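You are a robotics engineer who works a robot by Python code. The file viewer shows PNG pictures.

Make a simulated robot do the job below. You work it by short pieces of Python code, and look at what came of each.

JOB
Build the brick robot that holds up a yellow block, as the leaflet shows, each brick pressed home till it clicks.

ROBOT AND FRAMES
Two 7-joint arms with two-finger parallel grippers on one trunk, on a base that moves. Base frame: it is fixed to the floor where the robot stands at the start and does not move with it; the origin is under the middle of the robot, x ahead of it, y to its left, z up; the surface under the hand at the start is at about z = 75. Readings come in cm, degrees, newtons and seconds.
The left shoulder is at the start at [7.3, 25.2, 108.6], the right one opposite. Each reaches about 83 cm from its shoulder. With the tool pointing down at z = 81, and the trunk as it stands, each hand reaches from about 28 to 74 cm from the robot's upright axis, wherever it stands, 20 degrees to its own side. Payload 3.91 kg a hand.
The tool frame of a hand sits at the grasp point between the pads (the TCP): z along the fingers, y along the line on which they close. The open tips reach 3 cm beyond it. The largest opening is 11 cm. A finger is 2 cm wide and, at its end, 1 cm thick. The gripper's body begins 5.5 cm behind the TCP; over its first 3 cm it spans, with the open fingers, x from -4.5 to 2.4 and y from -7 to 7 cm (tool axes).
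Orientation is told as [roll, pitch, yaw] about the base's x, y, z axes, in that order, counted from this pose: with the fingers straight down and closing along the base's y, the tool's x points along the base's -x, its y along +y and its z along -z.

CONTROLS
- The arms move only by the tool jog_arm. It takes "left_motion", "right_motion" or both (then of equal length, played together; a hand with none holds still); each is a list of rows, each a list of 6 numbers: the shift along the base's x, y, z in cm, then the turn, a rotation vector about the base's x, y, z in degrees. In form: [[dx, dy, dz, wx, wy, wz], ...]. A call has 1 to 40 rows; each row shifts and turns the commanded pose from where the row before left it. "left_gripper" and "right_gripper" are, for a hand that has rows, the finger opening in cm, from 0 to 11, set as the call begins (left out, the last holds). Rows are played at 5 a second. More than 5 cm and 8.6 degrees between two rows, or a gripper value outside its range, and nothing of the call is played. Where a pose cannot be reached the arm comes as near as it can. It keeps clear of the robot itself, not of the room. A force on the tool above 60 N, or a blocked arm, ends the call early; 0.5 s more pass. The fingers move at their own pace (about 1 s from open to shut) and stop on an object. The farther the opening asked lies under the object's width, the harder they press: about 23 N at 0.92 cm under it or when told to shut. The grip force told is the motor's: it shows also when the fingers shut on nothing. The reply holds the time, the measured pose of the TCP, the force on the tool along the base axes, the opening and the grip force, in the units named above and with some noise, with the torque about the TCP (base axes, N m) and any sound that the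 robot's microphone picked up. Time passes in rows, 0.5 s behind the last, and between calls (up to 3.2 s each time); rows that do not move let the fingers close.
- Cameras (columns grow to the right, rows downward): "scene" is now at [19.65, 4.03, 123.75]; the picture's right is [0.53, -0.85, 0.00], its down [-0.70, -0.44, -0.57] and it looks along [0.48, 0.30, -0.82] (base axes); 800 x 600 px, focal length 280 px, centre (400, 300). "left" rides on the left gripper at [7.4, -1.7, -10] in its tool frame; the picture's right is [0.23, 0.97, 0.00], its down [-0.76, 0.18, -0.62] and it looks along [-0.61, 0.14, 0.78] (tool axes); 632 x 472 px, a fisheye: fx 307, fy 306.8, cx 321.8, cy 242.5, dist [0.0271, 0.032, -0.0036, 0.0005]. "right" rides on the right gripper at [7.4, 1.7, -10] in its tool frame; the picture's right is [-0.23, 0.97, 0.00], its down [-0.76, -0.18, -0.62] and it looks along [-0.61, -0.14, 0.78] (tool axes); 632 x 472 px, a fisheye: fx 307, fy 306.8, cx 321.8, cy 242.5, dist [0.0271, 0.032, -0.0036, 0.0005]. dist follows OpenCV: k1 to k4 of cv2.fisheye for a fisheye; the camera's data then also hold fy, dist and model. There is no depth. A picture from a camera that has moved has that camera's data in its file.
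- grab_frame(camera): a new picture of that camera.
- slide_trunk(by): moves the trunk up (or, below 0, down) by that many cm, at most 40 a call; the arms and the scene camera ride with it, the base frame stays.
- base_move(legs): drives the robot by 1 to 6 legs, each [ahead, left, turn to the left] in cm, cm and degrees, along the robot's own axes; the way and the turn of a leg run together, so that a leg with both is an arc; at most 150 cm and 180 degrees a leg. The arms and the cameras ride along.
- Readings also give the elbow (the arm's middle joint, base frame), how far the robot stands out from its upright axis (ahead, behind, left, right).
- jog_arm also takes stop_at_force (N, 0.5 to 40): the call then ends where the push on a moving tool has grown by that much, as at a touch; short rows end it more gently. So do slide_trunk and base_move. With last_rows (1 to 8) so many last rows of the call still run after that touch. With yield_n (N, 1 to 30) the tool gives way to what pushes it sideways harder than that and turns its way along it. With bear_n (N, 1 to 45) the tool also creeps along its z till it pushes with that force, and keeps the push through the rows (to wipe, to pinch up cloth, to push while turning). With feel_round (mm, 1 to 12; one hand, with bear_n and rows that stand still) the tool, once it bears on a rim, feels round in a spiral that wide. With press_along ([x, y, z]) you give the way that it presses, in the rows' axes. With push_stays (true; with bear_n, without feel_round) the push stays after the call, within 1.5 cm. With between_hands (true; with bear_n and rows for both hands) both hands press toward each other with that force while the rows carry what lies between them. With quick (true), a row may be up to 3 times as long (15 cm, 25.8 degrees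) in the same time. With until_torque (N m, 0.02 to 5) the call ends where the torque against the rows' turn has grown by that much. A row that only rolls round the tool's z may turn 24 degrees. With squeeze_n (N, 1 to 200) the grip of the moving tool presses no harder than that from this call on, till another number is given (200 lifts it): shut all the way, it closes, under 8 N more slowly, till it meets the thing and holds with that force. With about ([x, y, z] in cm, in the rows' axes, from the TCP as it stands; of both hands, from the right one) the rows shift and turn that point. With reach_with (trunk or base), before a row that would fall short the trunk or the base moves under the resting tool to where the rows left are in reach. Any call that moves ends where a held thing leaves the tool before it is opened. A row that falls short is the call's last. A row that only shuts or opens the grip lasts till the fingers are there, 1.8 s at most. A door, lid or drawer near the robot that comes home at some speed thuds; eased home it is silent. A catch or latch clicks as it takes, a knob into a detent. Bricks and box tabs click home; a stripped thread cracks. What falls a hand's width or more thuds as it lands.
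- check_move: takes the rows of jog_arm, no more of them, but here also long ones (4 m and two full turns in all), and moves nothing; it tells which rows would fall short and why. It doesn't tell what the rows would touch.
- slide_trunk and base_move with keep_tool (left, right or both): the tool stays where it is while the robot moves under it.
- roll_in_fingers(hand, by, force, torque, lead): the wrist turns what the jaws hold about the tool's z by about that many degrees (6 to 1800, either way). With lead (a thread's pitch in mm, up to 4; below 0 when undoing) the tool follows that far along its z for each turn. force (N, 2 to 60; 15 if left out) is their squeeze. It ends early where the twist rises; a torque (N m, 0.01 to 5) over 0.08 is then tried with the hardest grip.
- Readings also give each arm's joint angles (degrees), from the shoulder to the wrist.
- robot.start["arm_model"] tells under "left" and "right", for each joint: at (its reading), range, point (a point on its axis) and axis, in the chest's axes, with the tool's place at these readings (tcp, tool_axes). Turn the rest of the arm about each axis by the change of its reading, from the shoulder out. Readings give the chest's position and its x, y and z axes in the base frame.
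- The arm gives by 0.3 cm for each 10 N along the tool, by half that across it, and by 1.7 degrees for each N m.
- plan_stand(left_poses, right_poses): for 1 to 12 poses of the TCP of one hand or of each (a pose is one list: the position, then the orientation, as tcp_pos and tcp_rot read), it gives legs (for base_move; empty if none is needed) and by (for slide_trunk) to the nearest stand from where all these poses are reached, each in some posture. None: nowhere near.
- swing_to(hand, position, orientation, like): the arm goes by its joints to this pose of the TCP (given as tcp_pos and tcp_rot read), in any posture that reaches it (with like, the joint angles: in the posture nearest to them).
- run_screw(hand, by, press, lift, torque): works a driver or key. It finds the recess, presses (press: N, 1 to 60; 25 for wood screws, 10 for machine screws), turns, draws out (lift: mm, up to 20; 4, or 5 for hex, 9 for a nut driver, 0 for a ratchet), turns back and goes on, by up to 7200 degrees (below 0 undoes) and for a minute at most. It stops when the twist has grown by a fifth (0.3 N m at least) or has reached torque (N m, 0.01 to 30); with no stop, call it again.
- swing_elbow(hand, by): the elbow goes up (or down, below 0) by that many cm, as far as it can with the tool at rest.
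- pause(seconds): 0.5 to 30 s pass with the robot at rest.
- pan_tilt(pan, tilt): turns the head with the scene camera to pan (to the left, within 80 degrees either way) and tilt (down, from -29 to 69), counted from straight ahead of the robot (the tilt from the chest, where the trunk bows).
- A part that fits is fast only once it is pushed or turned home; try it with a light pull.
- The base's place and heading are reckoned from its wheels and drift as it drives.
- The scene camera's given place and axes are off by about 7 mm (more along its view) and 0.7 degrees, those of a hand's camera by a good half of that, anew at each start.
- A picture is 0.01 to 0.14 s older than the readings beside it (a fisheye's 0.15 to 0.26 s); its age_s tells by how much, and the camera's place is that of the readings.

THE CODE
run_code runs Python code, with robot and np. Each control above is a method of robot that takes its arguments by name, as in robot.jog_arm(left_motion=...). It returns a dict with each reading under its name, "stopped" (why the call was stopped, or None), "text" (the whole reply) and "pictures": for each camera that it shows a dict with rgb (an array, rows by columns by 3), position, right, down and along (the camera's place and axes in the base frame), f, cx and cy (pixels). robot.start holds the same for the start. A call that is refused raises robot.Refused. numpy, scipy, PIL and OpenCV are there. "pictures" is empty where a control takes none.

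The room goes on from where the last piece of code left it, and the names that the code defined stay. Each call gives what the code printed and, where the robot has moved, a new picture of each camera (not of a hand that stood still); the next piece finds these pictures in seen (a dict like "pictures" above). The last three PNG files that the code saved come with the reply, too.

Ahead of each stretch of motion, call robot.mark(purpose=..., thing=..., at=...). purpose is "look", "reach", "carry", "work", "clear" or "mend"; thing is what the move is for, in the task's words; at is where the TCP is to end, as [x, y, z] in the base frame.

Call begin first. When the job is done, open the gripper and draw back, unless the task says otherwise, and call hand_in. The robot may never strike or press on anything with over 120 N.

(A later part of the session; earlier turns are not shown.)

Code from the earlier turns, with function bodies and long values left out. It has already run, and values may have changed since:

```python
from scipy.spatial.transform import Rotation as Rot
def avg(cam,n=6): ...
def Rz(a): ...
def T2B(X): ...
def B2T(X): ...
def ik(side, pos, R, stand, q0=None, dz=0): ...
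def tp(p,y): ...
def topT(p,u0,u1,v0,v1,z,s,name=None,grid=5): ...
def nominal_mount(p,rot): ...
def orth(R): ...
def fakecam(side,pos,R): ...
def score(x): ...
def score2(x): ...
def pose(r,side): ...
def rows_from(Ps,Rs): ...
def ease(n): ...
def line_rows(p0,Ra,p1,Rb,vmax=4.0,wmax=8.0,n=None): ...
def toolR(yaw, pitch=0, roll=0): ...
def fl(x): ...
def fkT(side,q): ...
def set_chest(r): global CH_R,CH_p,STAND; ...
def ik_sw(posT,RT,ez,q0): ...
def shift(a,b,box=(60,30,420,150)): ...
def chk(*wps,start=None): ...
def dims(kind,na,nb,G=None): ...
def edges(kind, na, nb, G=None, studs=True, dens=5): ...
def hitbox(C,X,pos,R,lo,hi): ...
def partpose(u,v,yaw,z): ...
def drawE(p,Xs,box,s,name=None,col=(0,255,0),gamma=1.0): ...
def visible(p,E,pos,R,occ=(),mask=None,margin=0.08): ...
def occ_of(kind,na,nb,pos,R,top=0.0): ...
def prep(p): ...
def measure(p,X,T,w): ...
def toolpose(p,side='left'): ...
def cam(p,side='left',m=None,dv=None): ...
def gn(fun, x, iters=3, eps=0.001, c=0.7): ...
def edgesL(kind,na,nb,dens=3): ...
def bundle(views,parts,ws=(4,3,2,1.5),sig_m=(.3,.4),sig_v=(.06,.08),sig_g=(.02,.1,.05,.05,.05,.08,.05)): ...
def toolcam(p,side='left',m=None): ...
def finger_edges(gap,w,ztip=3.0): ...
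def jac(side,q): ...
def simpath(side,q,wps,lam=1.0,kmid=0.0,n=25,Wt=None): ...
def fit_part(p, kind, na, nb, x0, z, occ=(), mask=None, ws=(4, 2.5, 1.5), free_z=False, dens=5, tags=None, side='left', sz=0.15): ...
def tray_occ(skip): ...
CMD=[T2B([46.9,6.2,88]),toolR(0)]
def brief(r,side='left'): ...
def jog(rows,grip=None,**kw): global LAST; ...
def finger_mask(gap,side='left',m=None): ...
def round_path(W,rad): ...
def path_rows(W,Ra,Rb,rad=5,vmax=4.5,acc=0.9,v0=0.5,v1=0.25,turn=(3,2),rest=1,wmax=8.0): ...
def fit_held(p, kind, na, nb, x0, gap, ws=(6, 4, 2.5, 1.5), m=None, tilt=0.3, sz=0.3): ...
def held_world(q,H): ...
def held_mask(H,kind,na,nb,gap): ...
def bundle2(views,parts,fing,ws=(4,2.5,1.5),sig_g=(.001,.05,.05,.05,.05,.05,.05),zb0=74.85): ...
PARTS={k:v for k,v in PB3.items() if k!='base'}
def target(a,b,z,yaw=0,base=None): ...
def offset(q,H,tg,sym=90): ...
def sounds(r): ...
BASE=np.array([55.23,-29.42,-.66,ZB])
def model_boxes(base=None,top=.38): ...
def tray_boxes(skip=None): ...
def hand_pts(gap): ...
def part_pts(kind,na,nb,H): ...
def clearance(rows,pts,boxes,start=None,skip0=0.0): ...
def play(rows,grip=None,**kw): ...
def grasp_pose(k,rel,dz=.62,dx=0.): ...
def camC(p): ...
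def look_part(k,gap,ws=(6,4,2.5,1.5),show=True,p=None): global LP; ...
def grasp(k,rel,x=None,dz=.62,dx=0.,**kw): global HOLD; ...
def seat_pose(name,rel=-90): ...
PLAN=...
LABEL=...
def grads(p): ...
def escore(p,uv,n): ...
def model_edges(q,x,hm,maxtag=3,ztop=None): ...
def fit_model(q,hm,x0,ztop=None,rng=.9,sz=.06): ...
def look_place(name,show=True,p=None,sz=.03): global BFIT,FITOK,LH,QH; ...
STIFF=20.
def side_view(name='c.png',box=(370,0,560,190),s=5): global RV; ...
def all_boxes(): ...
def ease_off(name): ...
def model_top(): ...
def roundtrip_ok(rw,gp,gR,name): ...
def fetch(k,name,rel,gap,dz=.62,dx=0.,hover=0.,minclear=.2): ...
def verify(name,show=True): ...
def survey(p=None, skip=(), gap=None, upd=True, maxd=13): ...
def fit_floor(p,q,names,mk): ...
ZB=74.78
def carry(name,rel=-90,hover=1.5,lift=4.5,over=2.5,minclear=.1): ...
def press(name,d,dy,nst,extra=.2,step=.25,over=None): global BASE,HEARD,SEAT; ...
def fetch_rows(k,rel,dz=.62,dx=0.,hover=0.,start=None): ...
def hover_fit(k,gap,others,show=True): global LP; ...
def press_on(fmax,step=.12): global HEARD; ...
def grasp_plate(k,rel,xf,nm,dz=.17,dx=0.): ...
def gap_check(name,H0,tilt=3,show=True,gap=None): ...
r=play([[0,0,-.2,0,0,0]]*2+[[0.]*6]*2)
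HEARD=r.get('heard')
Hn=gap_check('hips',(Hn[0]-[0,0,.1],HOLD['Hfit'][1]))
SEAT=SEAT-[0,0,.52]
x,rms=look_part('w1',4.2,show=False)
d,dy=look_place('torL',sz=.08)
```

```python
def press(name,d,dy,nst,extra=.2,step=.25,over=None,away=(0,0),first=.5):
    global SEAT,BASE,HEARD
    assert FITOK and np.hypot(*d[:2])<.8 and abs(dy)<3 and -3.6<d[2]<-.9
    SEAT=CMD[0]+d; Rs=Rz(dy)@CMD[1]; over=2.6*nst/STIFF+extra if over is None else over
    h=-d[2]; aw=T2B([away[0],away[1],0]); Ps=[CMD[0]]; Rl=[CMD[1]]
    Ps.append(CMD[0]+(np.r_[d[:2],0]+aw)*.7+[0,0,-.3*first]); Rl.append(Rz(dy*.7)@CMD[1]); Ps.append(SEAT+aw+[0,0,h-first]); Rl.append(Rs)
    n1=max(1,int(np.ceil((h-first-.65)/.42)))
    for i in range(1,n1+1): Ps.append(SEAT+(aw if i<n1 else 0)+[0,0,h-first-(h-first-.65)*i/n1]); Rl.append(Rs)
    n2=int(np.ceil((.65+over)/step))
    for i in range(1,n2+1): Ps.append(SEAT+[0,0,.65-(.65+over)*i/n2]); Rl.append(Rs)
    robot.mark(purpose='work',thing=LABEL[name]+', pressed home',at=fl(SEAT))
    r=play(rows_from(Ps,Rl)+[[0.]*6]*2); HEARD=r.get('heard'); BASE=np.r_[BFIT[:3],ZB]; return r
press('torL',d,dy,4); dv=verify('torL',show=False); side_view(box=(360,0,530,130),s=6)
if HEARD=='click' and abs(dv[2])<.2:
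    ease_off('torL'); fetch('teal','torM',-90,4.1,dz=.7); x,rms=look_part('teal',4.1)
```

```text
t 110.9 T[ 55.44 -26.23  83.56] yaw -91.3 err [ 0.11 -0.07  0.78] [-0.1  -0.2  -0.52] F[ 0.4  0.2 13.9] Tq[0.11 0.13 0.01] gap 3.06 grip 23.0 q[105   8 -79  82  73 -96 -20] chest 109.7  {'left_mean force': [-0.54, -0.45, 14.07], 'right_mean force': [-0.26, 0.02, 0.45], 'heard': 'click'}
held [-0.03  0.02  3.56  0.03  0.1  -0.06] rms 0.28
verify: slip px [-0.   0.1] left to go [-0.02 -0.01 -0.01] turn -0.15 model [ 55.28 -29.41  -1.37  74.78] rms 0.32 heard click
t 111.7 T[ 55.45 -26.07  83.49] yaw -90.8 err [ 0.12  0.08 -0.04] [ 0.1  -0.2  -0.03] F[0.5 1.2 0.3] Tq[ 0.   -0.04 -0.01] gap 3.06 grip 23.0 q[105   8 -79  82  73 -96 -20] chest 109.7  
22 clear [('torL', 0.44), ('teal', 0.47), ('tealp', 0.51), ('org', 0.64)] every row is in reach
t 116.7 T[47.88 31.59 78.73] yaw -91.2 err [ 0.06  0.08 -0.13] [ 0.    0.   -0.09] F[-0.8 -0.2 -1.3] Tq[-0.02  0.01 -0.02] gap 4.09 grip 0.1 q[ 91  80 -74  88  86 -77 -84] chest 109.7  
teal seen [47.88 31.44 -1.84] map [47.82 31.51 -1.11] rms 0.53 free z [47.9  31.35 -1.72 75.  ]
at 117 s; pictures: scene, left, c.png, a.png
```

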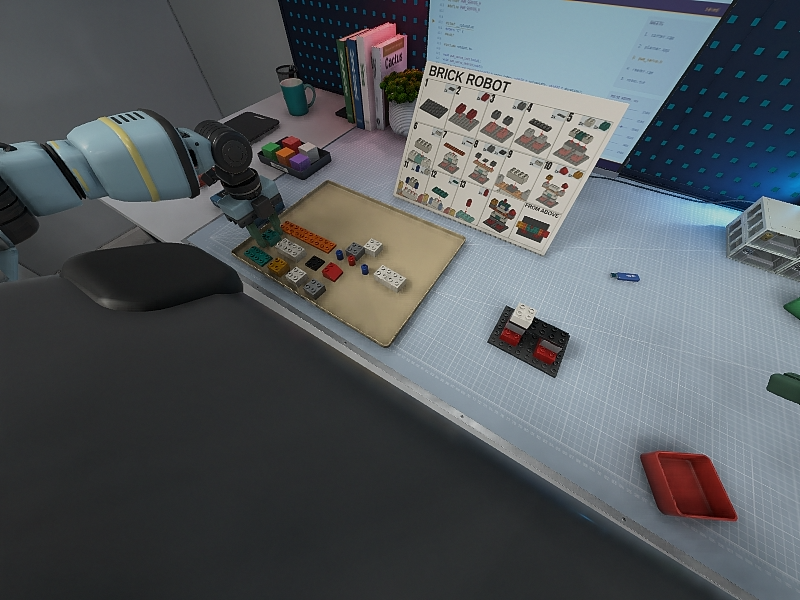

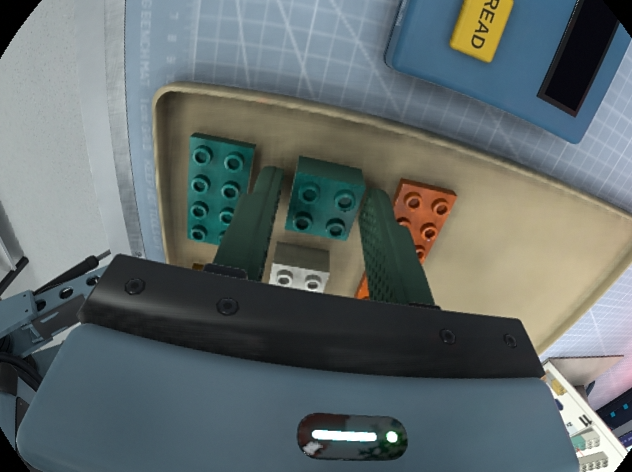

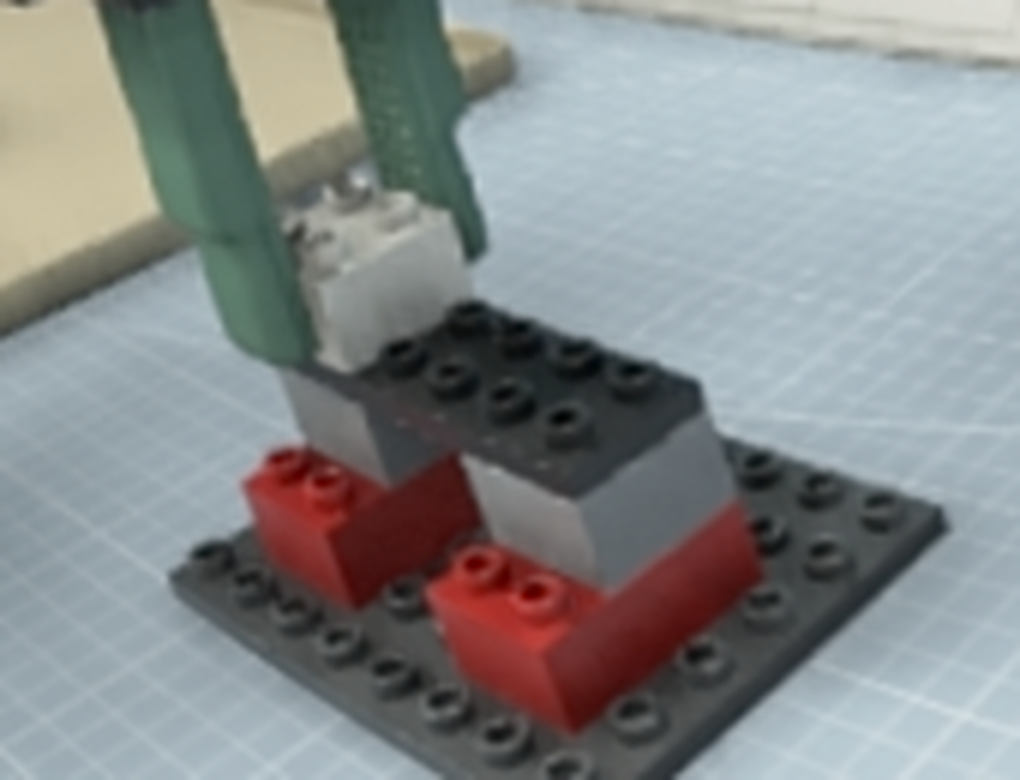

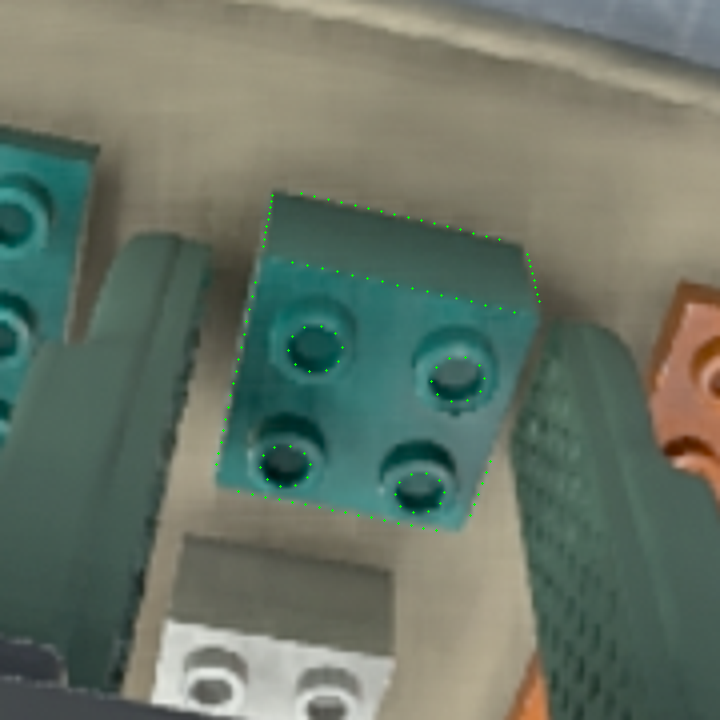

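```python
grasp('teal',-90,dz=.7); survey(); carry('torM',hover=2.8); d,dy=look_place('torM',sz=.08)
```

```text
t 117.3 T[47.87 31.59 78.74] yaw -91.2 err [ 0.05  0.08 -0.12] [ 0.1  -0.   -0.09] F[-0.1  0.1  0.6] Tq[-0.01 -0.03 -0.01] gap 3.05 grip 22.8 q[ 91  80 -74  88  86 -77 -84] chest 109.7  {'left_mean force': [-0.5, -0.05, -0.19], 'right_mean force': [0.02, -0.12, -0.52]}
survey 
24 clear [('torL', 0.53), ('tealp', 1.05), ('org', 1.17), ('w4b', 2.32)]
t 122.2 T[ 55.47 -29.27  86.47] yaw -91.2 err [0.16 0.15 0.07] [ 0.    0.   -0.36] F[-0.2 -0.  -0.1] Tq[ 0.02  0.   -0.01] gap 3.04 grip 22.7 q[108   3 -78  78  75 -98 -19] chest 109.7  {'left_mean force': [-0.04, -0.12, 0.09], 'right_mean force': [-0.06, -0.04, 0.07]}
held [-0.1   0.02  3.7   0.01  0.24  0.12] rms 0.30
model [ 55.33 -29.44  -0.96  74.84] was [ 55.31 -29.41  -0.84  74.78] rms 0.37 n 569 contrast 2.7 -> shift [ 0.    0.07 -2.74] turn 0.28
at 122 s; pictures: scene, left, a.png
```

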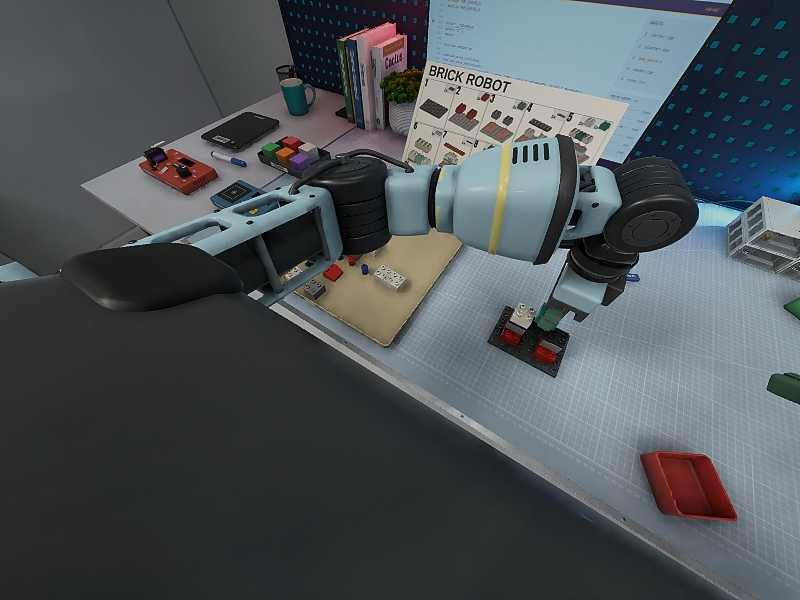

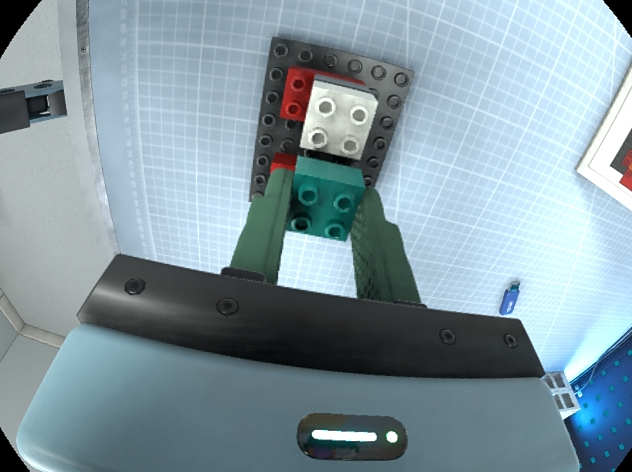

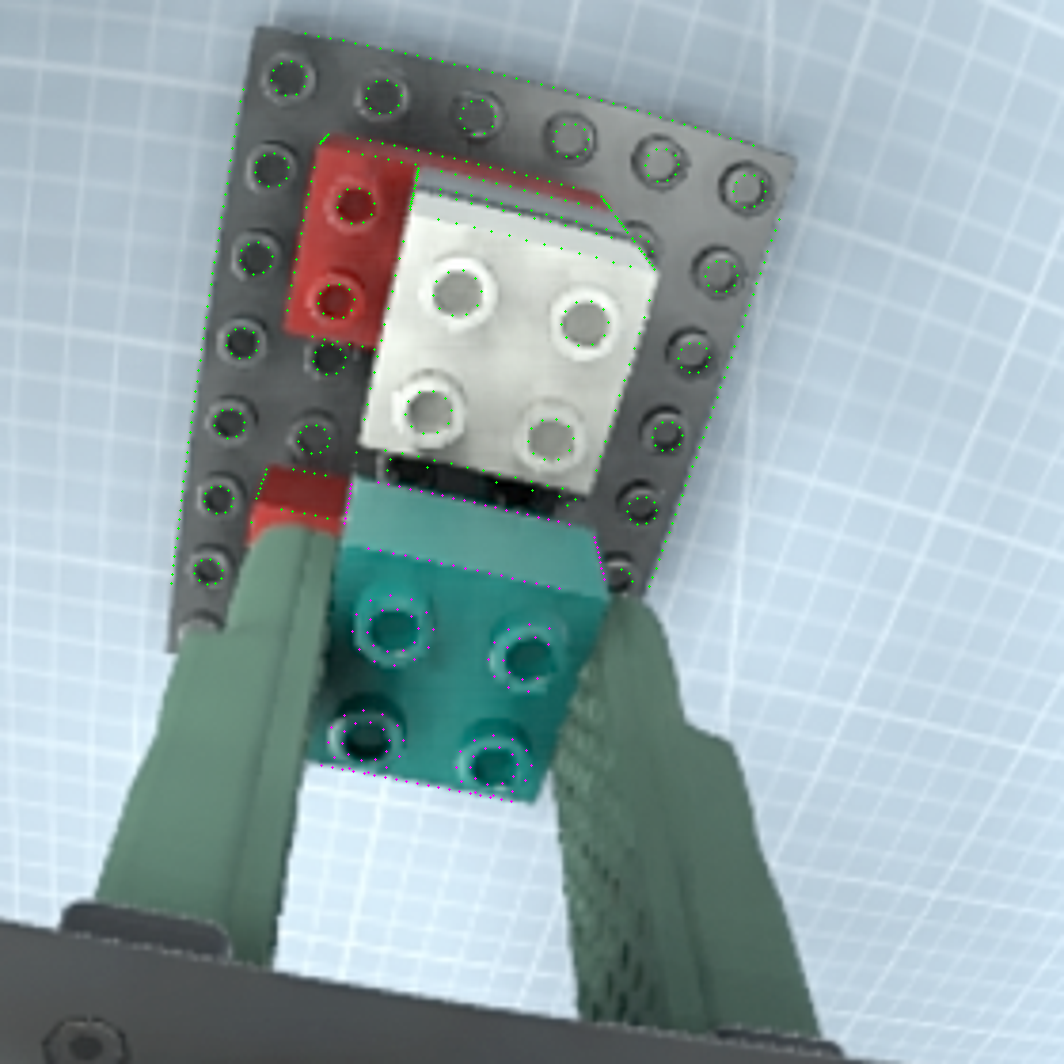

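```python
press('torM',d,dy,4,away=(0,-.13)); dv=verify('torM',show=False); side_view(box=(360,0,530,130),s=6)
if HEARD=='click' and abs(dv[2])<.2:
    PARTS['w3'][3]+=.06
    ease_off('torM'); fetch('w3','torR',-90,4.1,dz=.7,dx=-.15); x,rms=look_part('w3',4.1)
```

```text
t 125.1 T[ 55.39 -29.23  83.58] yaw -90.6 err [0.07 0.11 0.64] [ 0.    0.   -0.04] F[-1.8  3.7 15.4] Tq[ 0.06  0.09 -0.01] gap 3.04 grip 23.1 q[105   3 -79  77  73 -96 -19] chest 109.7  {'left_mean force': [-2.82, 2.81, 14.89], 'right_mean force': [-0.05, 0.02, 0.47], 'heard': 'click'}
held [ 0.02  0.    3.53 -0.03  0.01  0.39] rms 0.46
verify: slip px [ 0.3 -0.2] left to go [ 0.   -0.01 -0.01] turn -0.13 model [ 55.34 -29.46  -0.82  74.83] rms 0.37 heard click
t 126.1 T[ 55.36 -29.29  83.62] yaw -90.6 err [ 0.05  0.05 -0.07] [-0.1   0.   -0.04] F[-0.7  0.3 -1.2] Tq[-0.01  0.02 -0.02] gap 3.04 grip 23.2 q[106   3 -79  78  73 -96 -19] chest 109.5  
18 clear [('g4', 0.44), ('torM', 0.45), ('w3', 0.47), ('torL', 0.67)] every row is in reach
t 130.3 T[58.56  8.66 78.82] yaw -90.1 err [ 0.16  0.16 -0.04] [-0.2  -0.1  -0.01] F[ 0.1  0.6 -0.5] Tq[0.   0.01 0.02] gap 4.03 grip 0.0 q[ 98  51 -75  89  76 -86 -55] chest 109.8  
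w3 seen [58.21  8.73 -0.38] map [58.4   8.65 -0.09] rms 0.42 free z [58.23  8.67 -0.42 75.03]
at 130 s; pictures: scene, left, c.png, a.png
```

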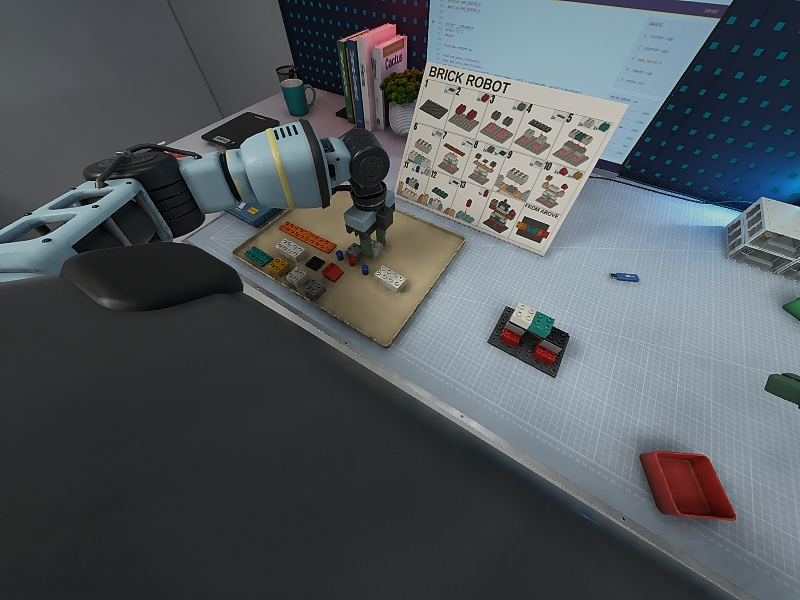

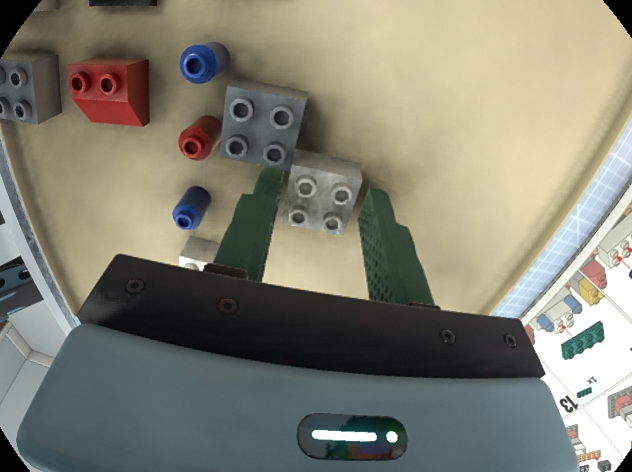

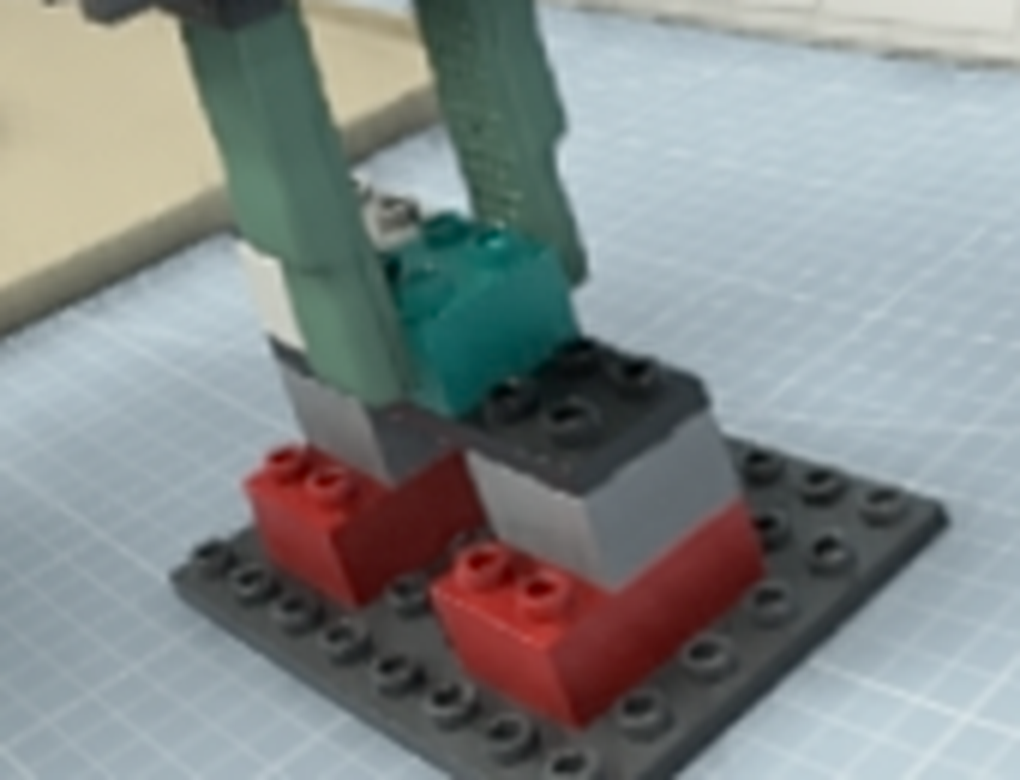

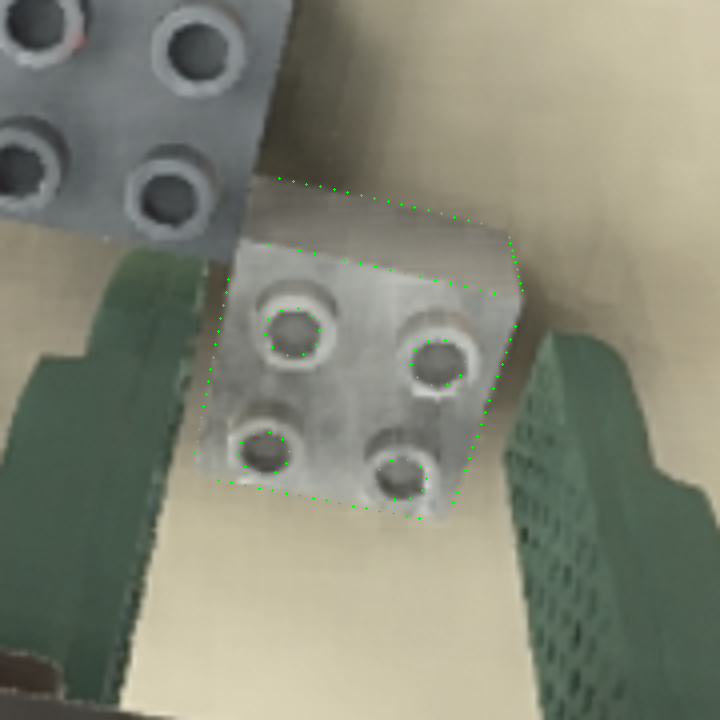

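```python
grasp('w3',-90,dz=.7,dx=-.15); carry('torR',hover=2.8,minclear=-1); d,dy=look_place('torR',sz=.08)
```

```text
t 130.9 T[58.55  8.66 78.83] yaw -90.1 err [ 0.15  0.16 -0.03] [-0.2  -0.1  -0.01] F[0.4 0.5 0.2] Tq[0.02 0.01 0.02] gap 3.09 grip 23.1 q[ 98  51 -75  89  76 -86 -55] chest 109.8  {'left_mean force': [0.06, 0.1, 0.28], 'right_mean force': [0.02, -0.11, -0.15]}
19 clear [('g4', 0.07), ('torM', 0.53), ('torL', 2.33), ('hips', 2.45)]
t 134.8 T[ 55.38 -32.81  86.36] yaw -91.1 err [ 0.11 -0.03 -0.04] [-0.1   0.   -0.14] F[ 0.2  0.  -1.1] Tq[ 0.02 -0.04  0.02] gap 3.09 grip 23.5 q[108  -3 -78  72  74 -97 -19] chest 109.8  {'left_mean force': [0.44, 0.19, 0.11], 'right_mean force': [-0.5, 0.04, -0.22]}
held [ 0.19  0.02  3.65 -0.01  0.32  0.01] rms 0.41
model [ 55.39 -29.46  -0.97  74.87] was [ 55.33 -29.44  -0.96  74.78] rms 0.40 n 593 contrast 3.1 -> shift [ 0.04 -0.06 -2.76] turn 0.05
at 135 s; pictures: scene, left, a.png
```

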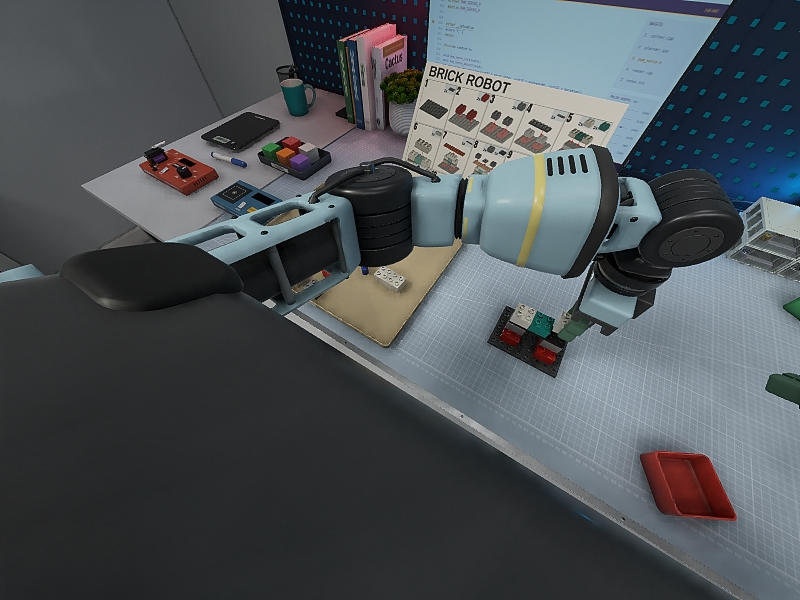

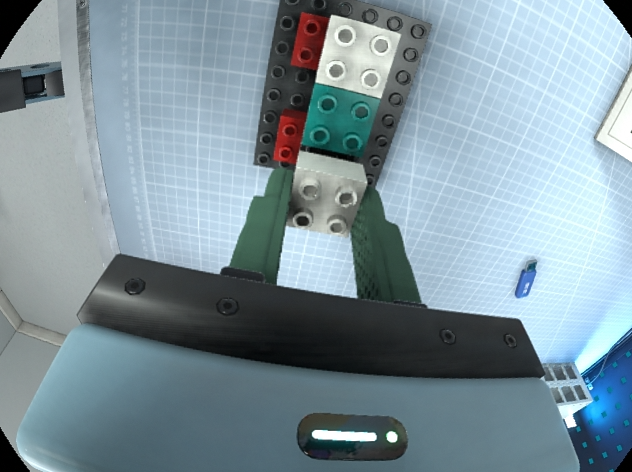

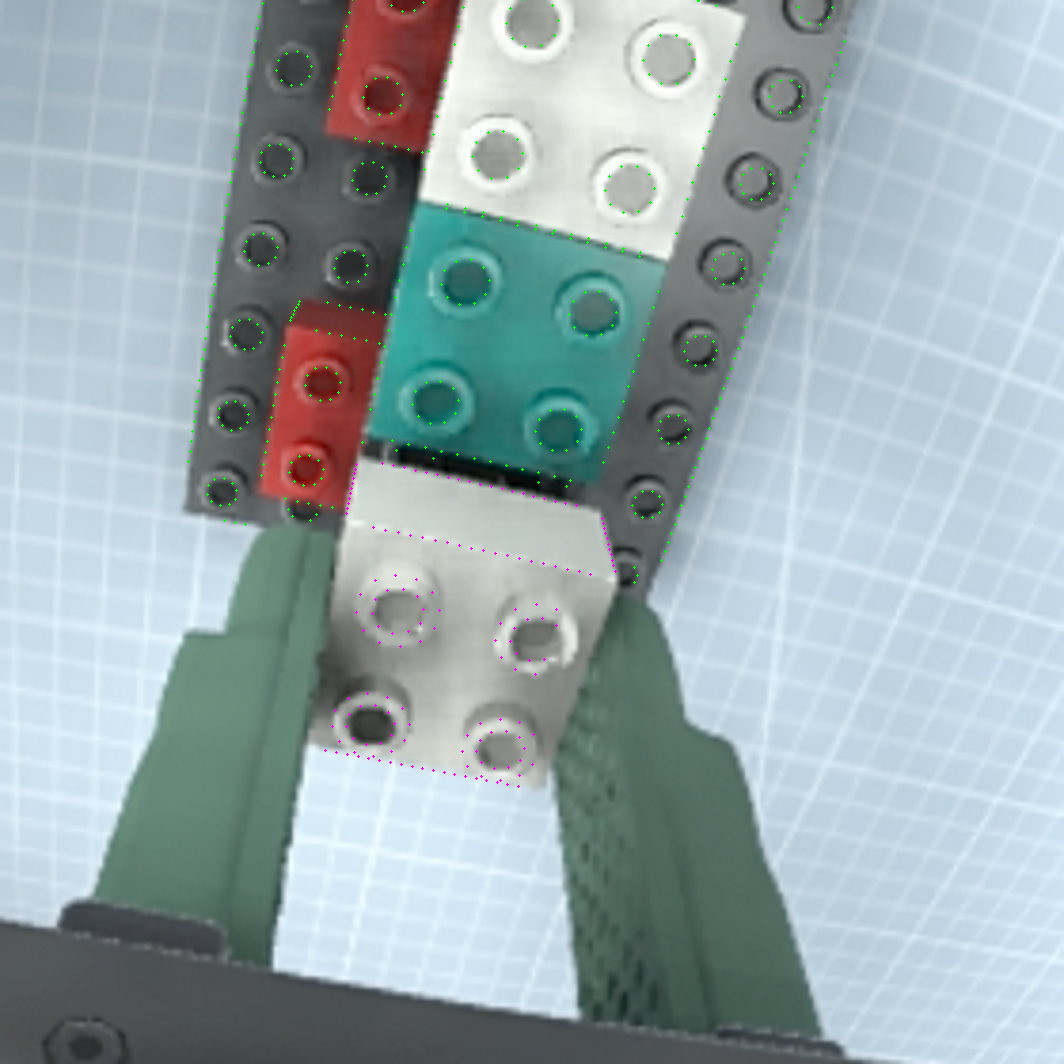

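```python
press('torR',d,dy,4,away=(0,-.13),extra=.25); dv=verify('torR',show=False); side_view(box=(360,0,530,130),s=6)
if HEARD=='click' and abs(dv[2])<.2:
    ease_off('torR'); fetch('w4b','chest',-90,4.0,dz=.55); x,rms=look_part('w4b',4.0)
```

```text
t 137.7 T[ 55.39 -32.73  83.65] yaw -91.1 err [0.08 0.12 0.78] [-0.2  -0.1  -0.19] F[-0.9  0.7 14.9] Tq[0.07 0.08 0.03] gap 3.09 grip 23.6 q[106  -3 -80  70  72 -95 -20] chest 109.7  {'left_mean force': [-1.44, 1.45, 15.36], 'right_mean force': [0.27, 0.19, -0.01], 'heard': 'click'}
held [ 0.22  0.01  3.62  0.02  0.18 -0.24] rms 0.45
verify: slip px [-0.1 -0.1] left to go [-0.   -0.01 -0.  ] turn -0.00 model [ 55.4  -29.48  -0.99  74.87] rms 0.43 heard click
t 138.4 T[ 55.41 -32.75  83.66] yaw -91.1 err [ 0.09  0.1  -0.01] [-0.2   0.   -0.19] F[-0.6  0.3 -0.6] Tq[-0.01 -0.06  0.02] gap 3.09 grip 23.0 q[107  -3 -81  71  74 -94 -20] chest 109.5  
22 clear [('torR', 0.4), ('w4b', 0.42), ('yel', 0.45), ('torM', 0.88)] every row is in reach
t 143.5 T[47.61 24.49 78.78] yaw -91.1 err [0.21 0.09 0.07] [-0.2  -0.1  -0.13] F[-0.1 -0.2 -0.5] Tq[-0.01  0.01 -0.01] gap 3.97 grip 0.0 q[ 88  79 -72 100  82 -78 -71] chest 109.7  
w4b seen [47.35 24.41 -1.12] map [47.4  24.4  -0.97] rms 0.37 free z [47.35 24.39 -1.1  75.12]
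at 144 s; pictures: scene, left, c.png, a.png
```

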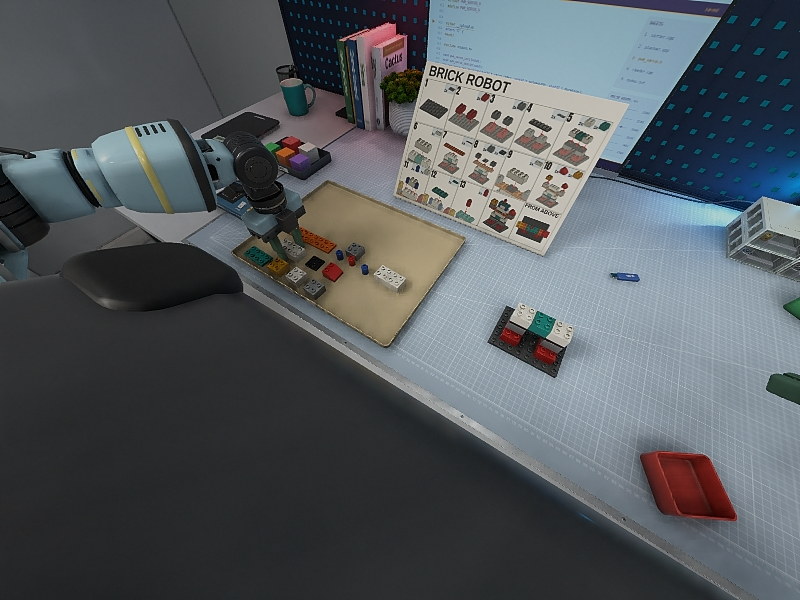

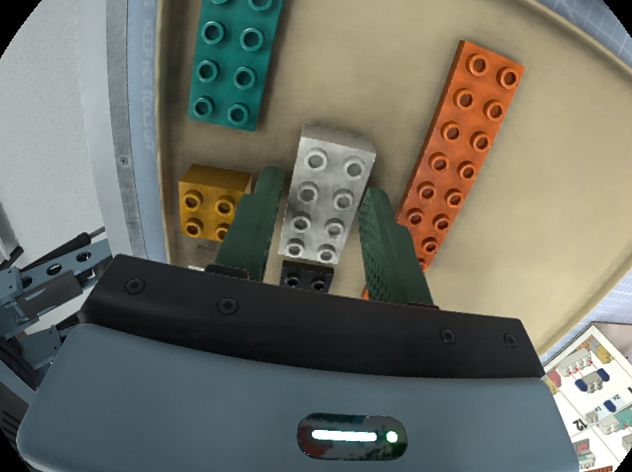

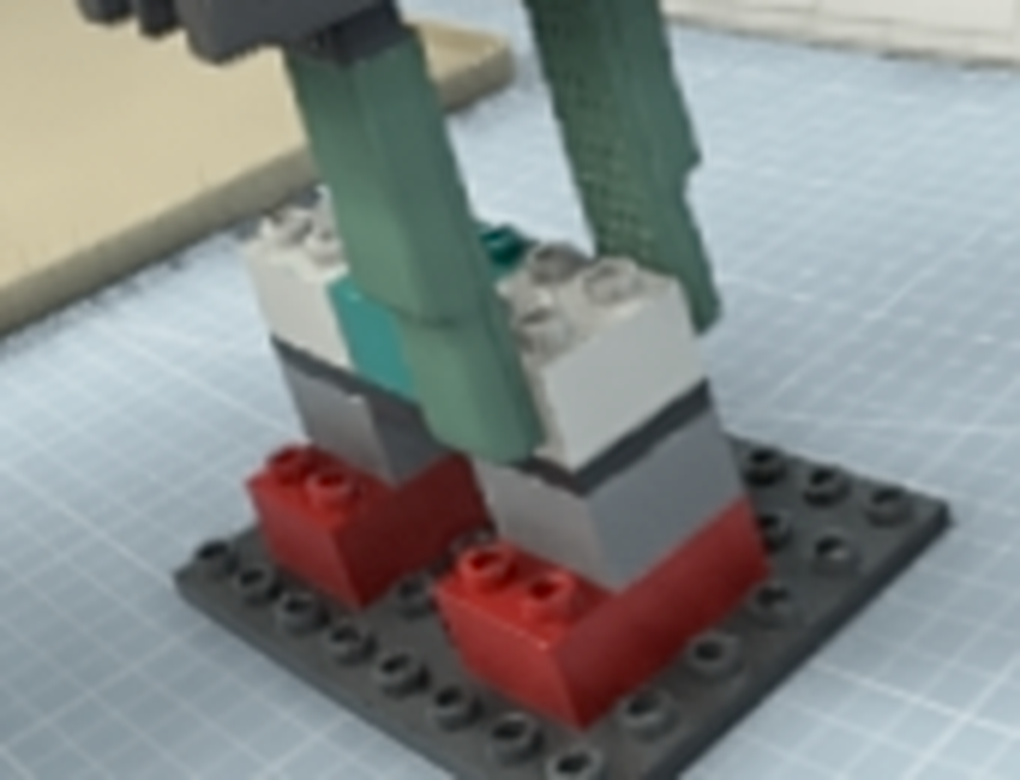

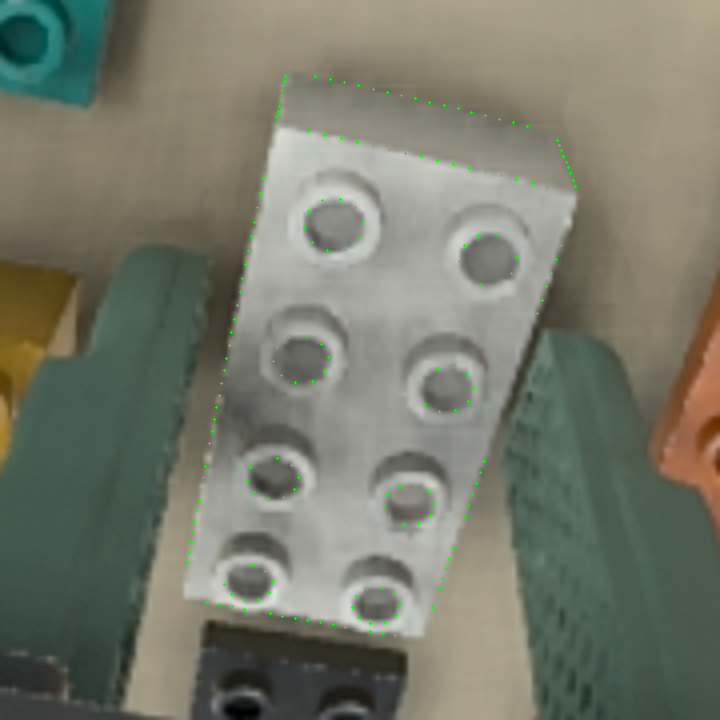

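```python
grasp('w4b',-90,dz=.55); ZB=74.83; carry('chest'); d,dy=look_place('chest',sz=.08)
```

```text
t 144.1 T[47.6  24.49 78.74] yaw -91.1 err [0.2  0.09 0.03] [-0.2  -0.1  -0.13] F[-0.  -0.8  0.8] Tq[-0.02 -0.01  0.  ] gap 3.07 grip 22.9 q[ 88  79 -72 100  82 -78 -71] chest 109.7  {'left_mean force': [-0.33, -0.03, 0.04], 'right_mean force': [-0.05, -0.29, -0.14]}
22 clear [('yel', 0.92), ('torL', 1.15), ('torM', 1.15), ('torR', 1.15)]
t 148.6 T[ 55.62 -29.33  86.89] yaw -91.1 err [ 0.23  0.13 -0.03] [-0.2  -0.1  -0.13] F[-0.7 -0.  -1. ] Tq[0.02 0.   0.  ] gap 3.07 grip 22.7 q[109   3 -78  78  76 -98 -19] chest 109.6  {'left_mean force': [0.23, 0.18, -0.28], 'right_mean force': [-0.33, 0.14, -0.26]}
held [-0.02  0.02  3.49  0.02  0.31  0.25] rms 0.42
model [ 55.2  -29.44  -1.15  74.85] was [ 55.39 -29.46  -0.97  74.78] rms 0.38 n 510 contrast 2.7 -> shift [-0.22  0.05 -1.54] turn 0.16
at 149 s; pictures: scene, left, a.png
```

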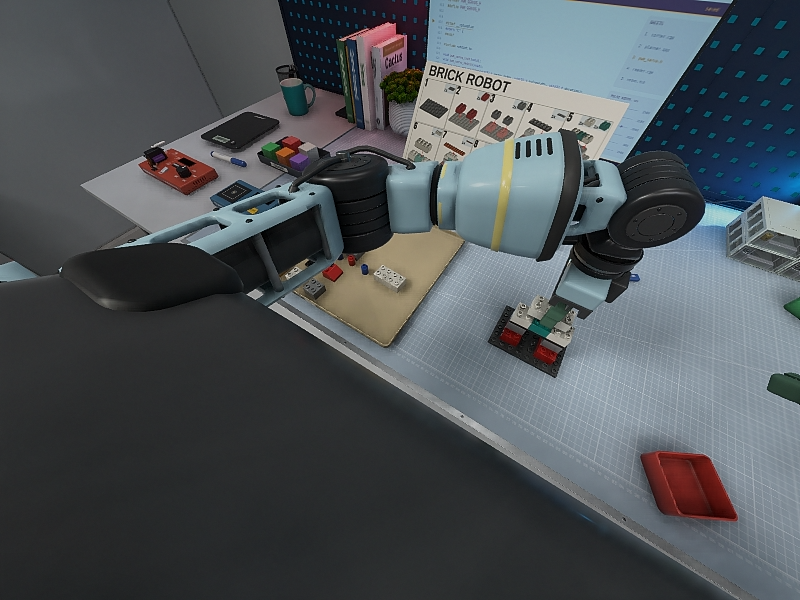

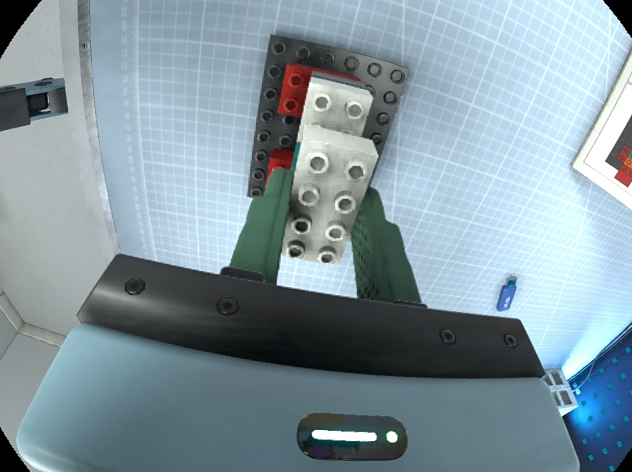

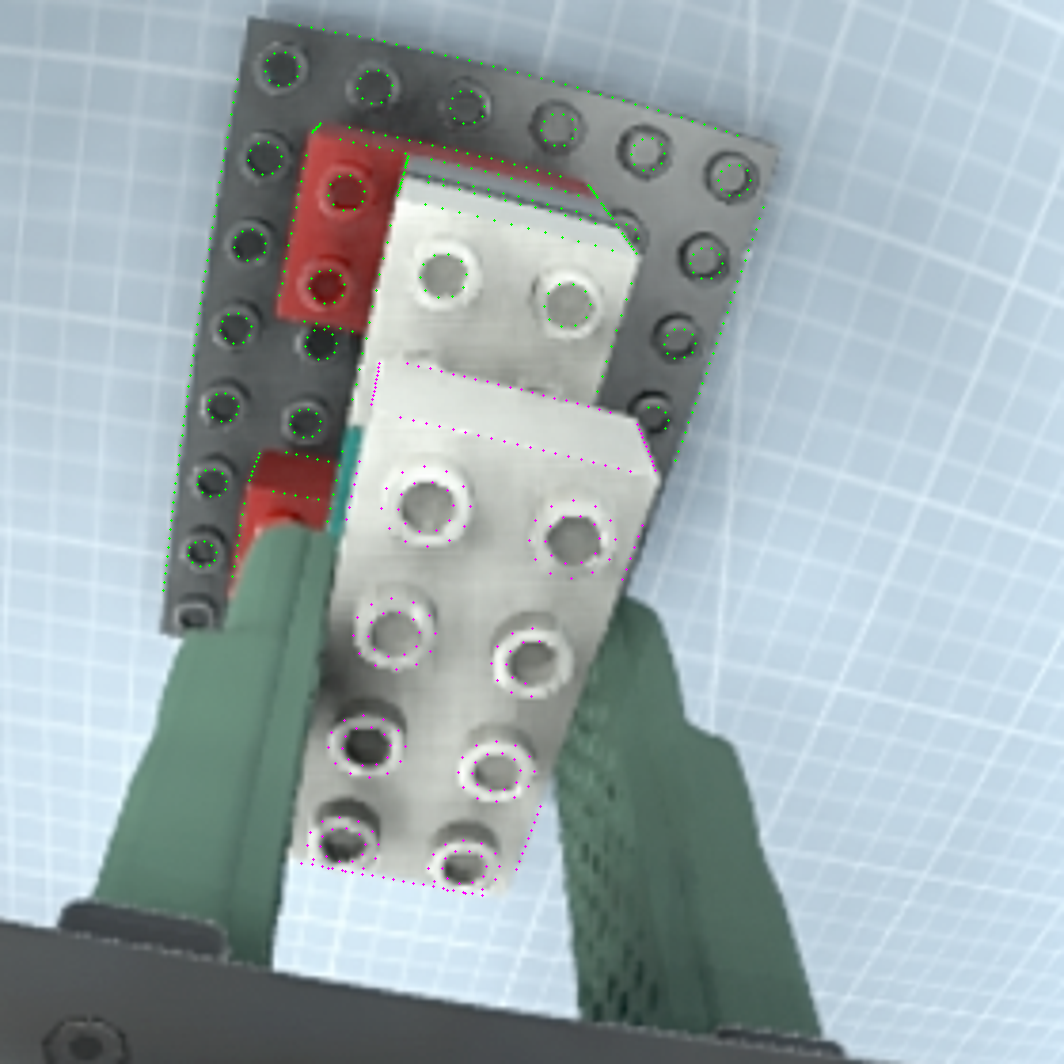

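```python
press('chest',d,dy,8,extra=.25); dv=verify('chest'); side_view(box=(360,0,540,150),s=5.5)
```

```text
t 151.3 T[ 55.38 -29.37  85.21] yaw -90.9 err [0.21 0.04 1.12] [-0.51 -0.39 -0.08] F[-1.7  3.1 22.9] Tq[0.13 0.06 0.02] gap 3.07 grip 23.1 q[107   3 -79  78  74 -97 -19] chest 109.7  {'left_mean force': [-2.64, 1.89, 23.24], 'right_mean force': [-0.1, 0.39, 0.35], 'heard': 'click'}
held [ 0.01  0.01  3.37  0.09  0.01 -0.11] rms 0.42
verify: slip px [-0.1  0.7] left to go [-0.02  0.01  0.06] turn -0.13 model [ 55.2  -29.42  -1.57  74.91] rms 0.39 heard click
at 151 s; pictures: scene, left, b.png, c.png
```

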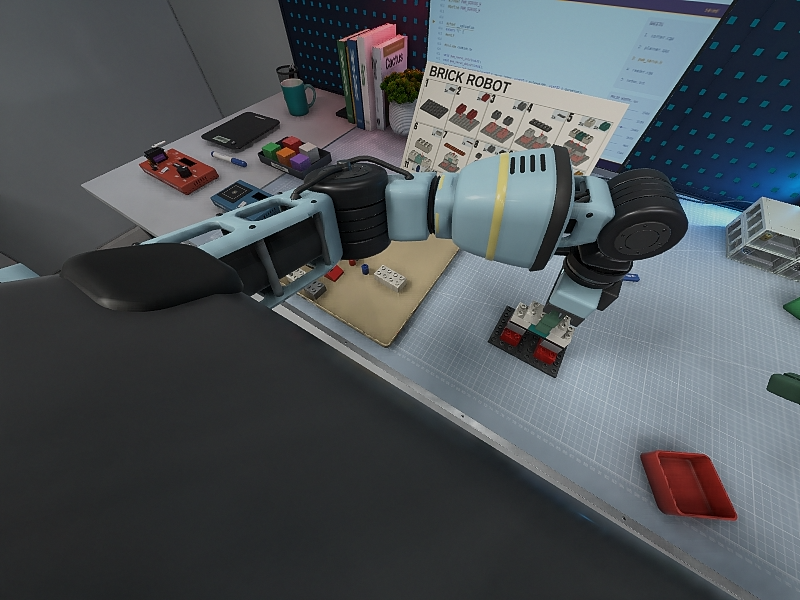

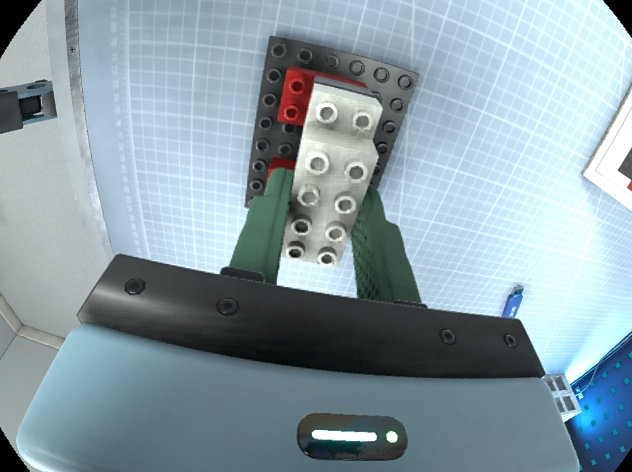

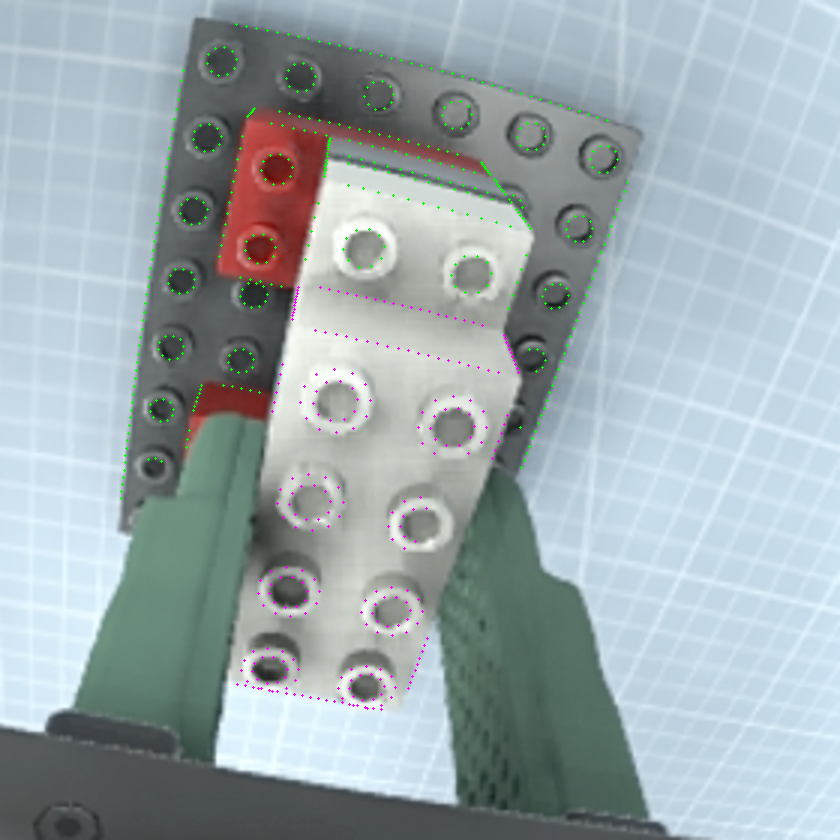

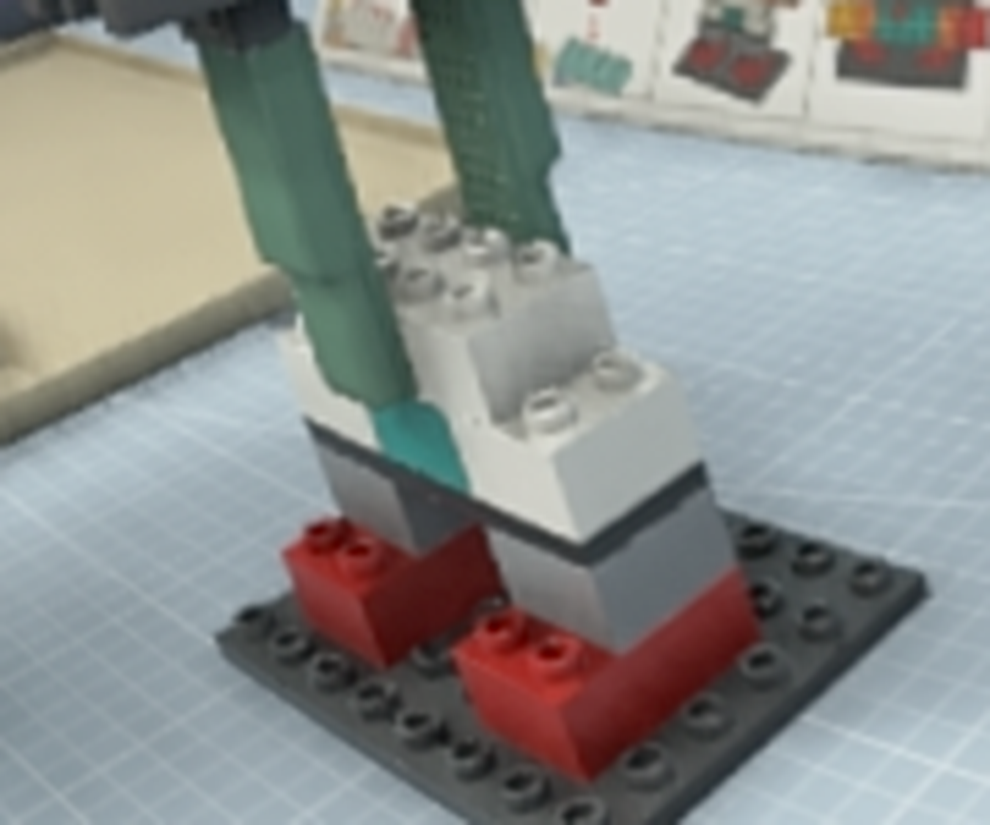

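```python
SEAT=SEAT-[0,0,.08]
ease_off('chest'); fetch('org','arms',-90,4.2,dz=.28,hover=2.8); xf,nm=hover_fit('org',4.2,['tealp','yel','blk2','w2'])
```

```text
t 152.1 T[ 55.4  -29.38  85.22] yaw -90.9 err [ 0.23  0.03 -0.11] [-0.5  -0.29 -0.08] F[-0.4 -0.2 -0.2] Tq[-0.12 -0.03 -0.01] gap 3.07 grip 23.2 q[107   3 -78  78  74 -97 -19] chest 109.5  
24 clear [('chest', 0.49), ('torM', 0.94), ('torL', 1.11), ('torR', 1.16)] every row is in reach
t 157.3 T[53.4  25.25 81.14] yaw -89.6 err [ 0.23  0.14 -0.1 ] [-0.1  -0.1  -0.15] F[-1.   0.3 -0.1] Tq[-0.01  0.01  0.02] gap 4.16 grip 0.1 q[ 96  71 -72  87  82 -84 -75] chest 109.5  {'left_mean force': [-0.15, 0.14, -0.5], 'right_mean force': [-0.23, -0.1, -0.06]}
floor 75.240 +- 0.015 rms 0.34 {'org': [-0.04, -0.06, -0.18], 'tealp': [0.1, -0.07, 0.02], 'yel': [-0.16, 0.03, -0.15], 'blk2': [-0.05, -0.08, -0.22], 'w2': [-0.17, 0.03, -0.35]}
at 157 s; pictures: scene, left, a.png
```

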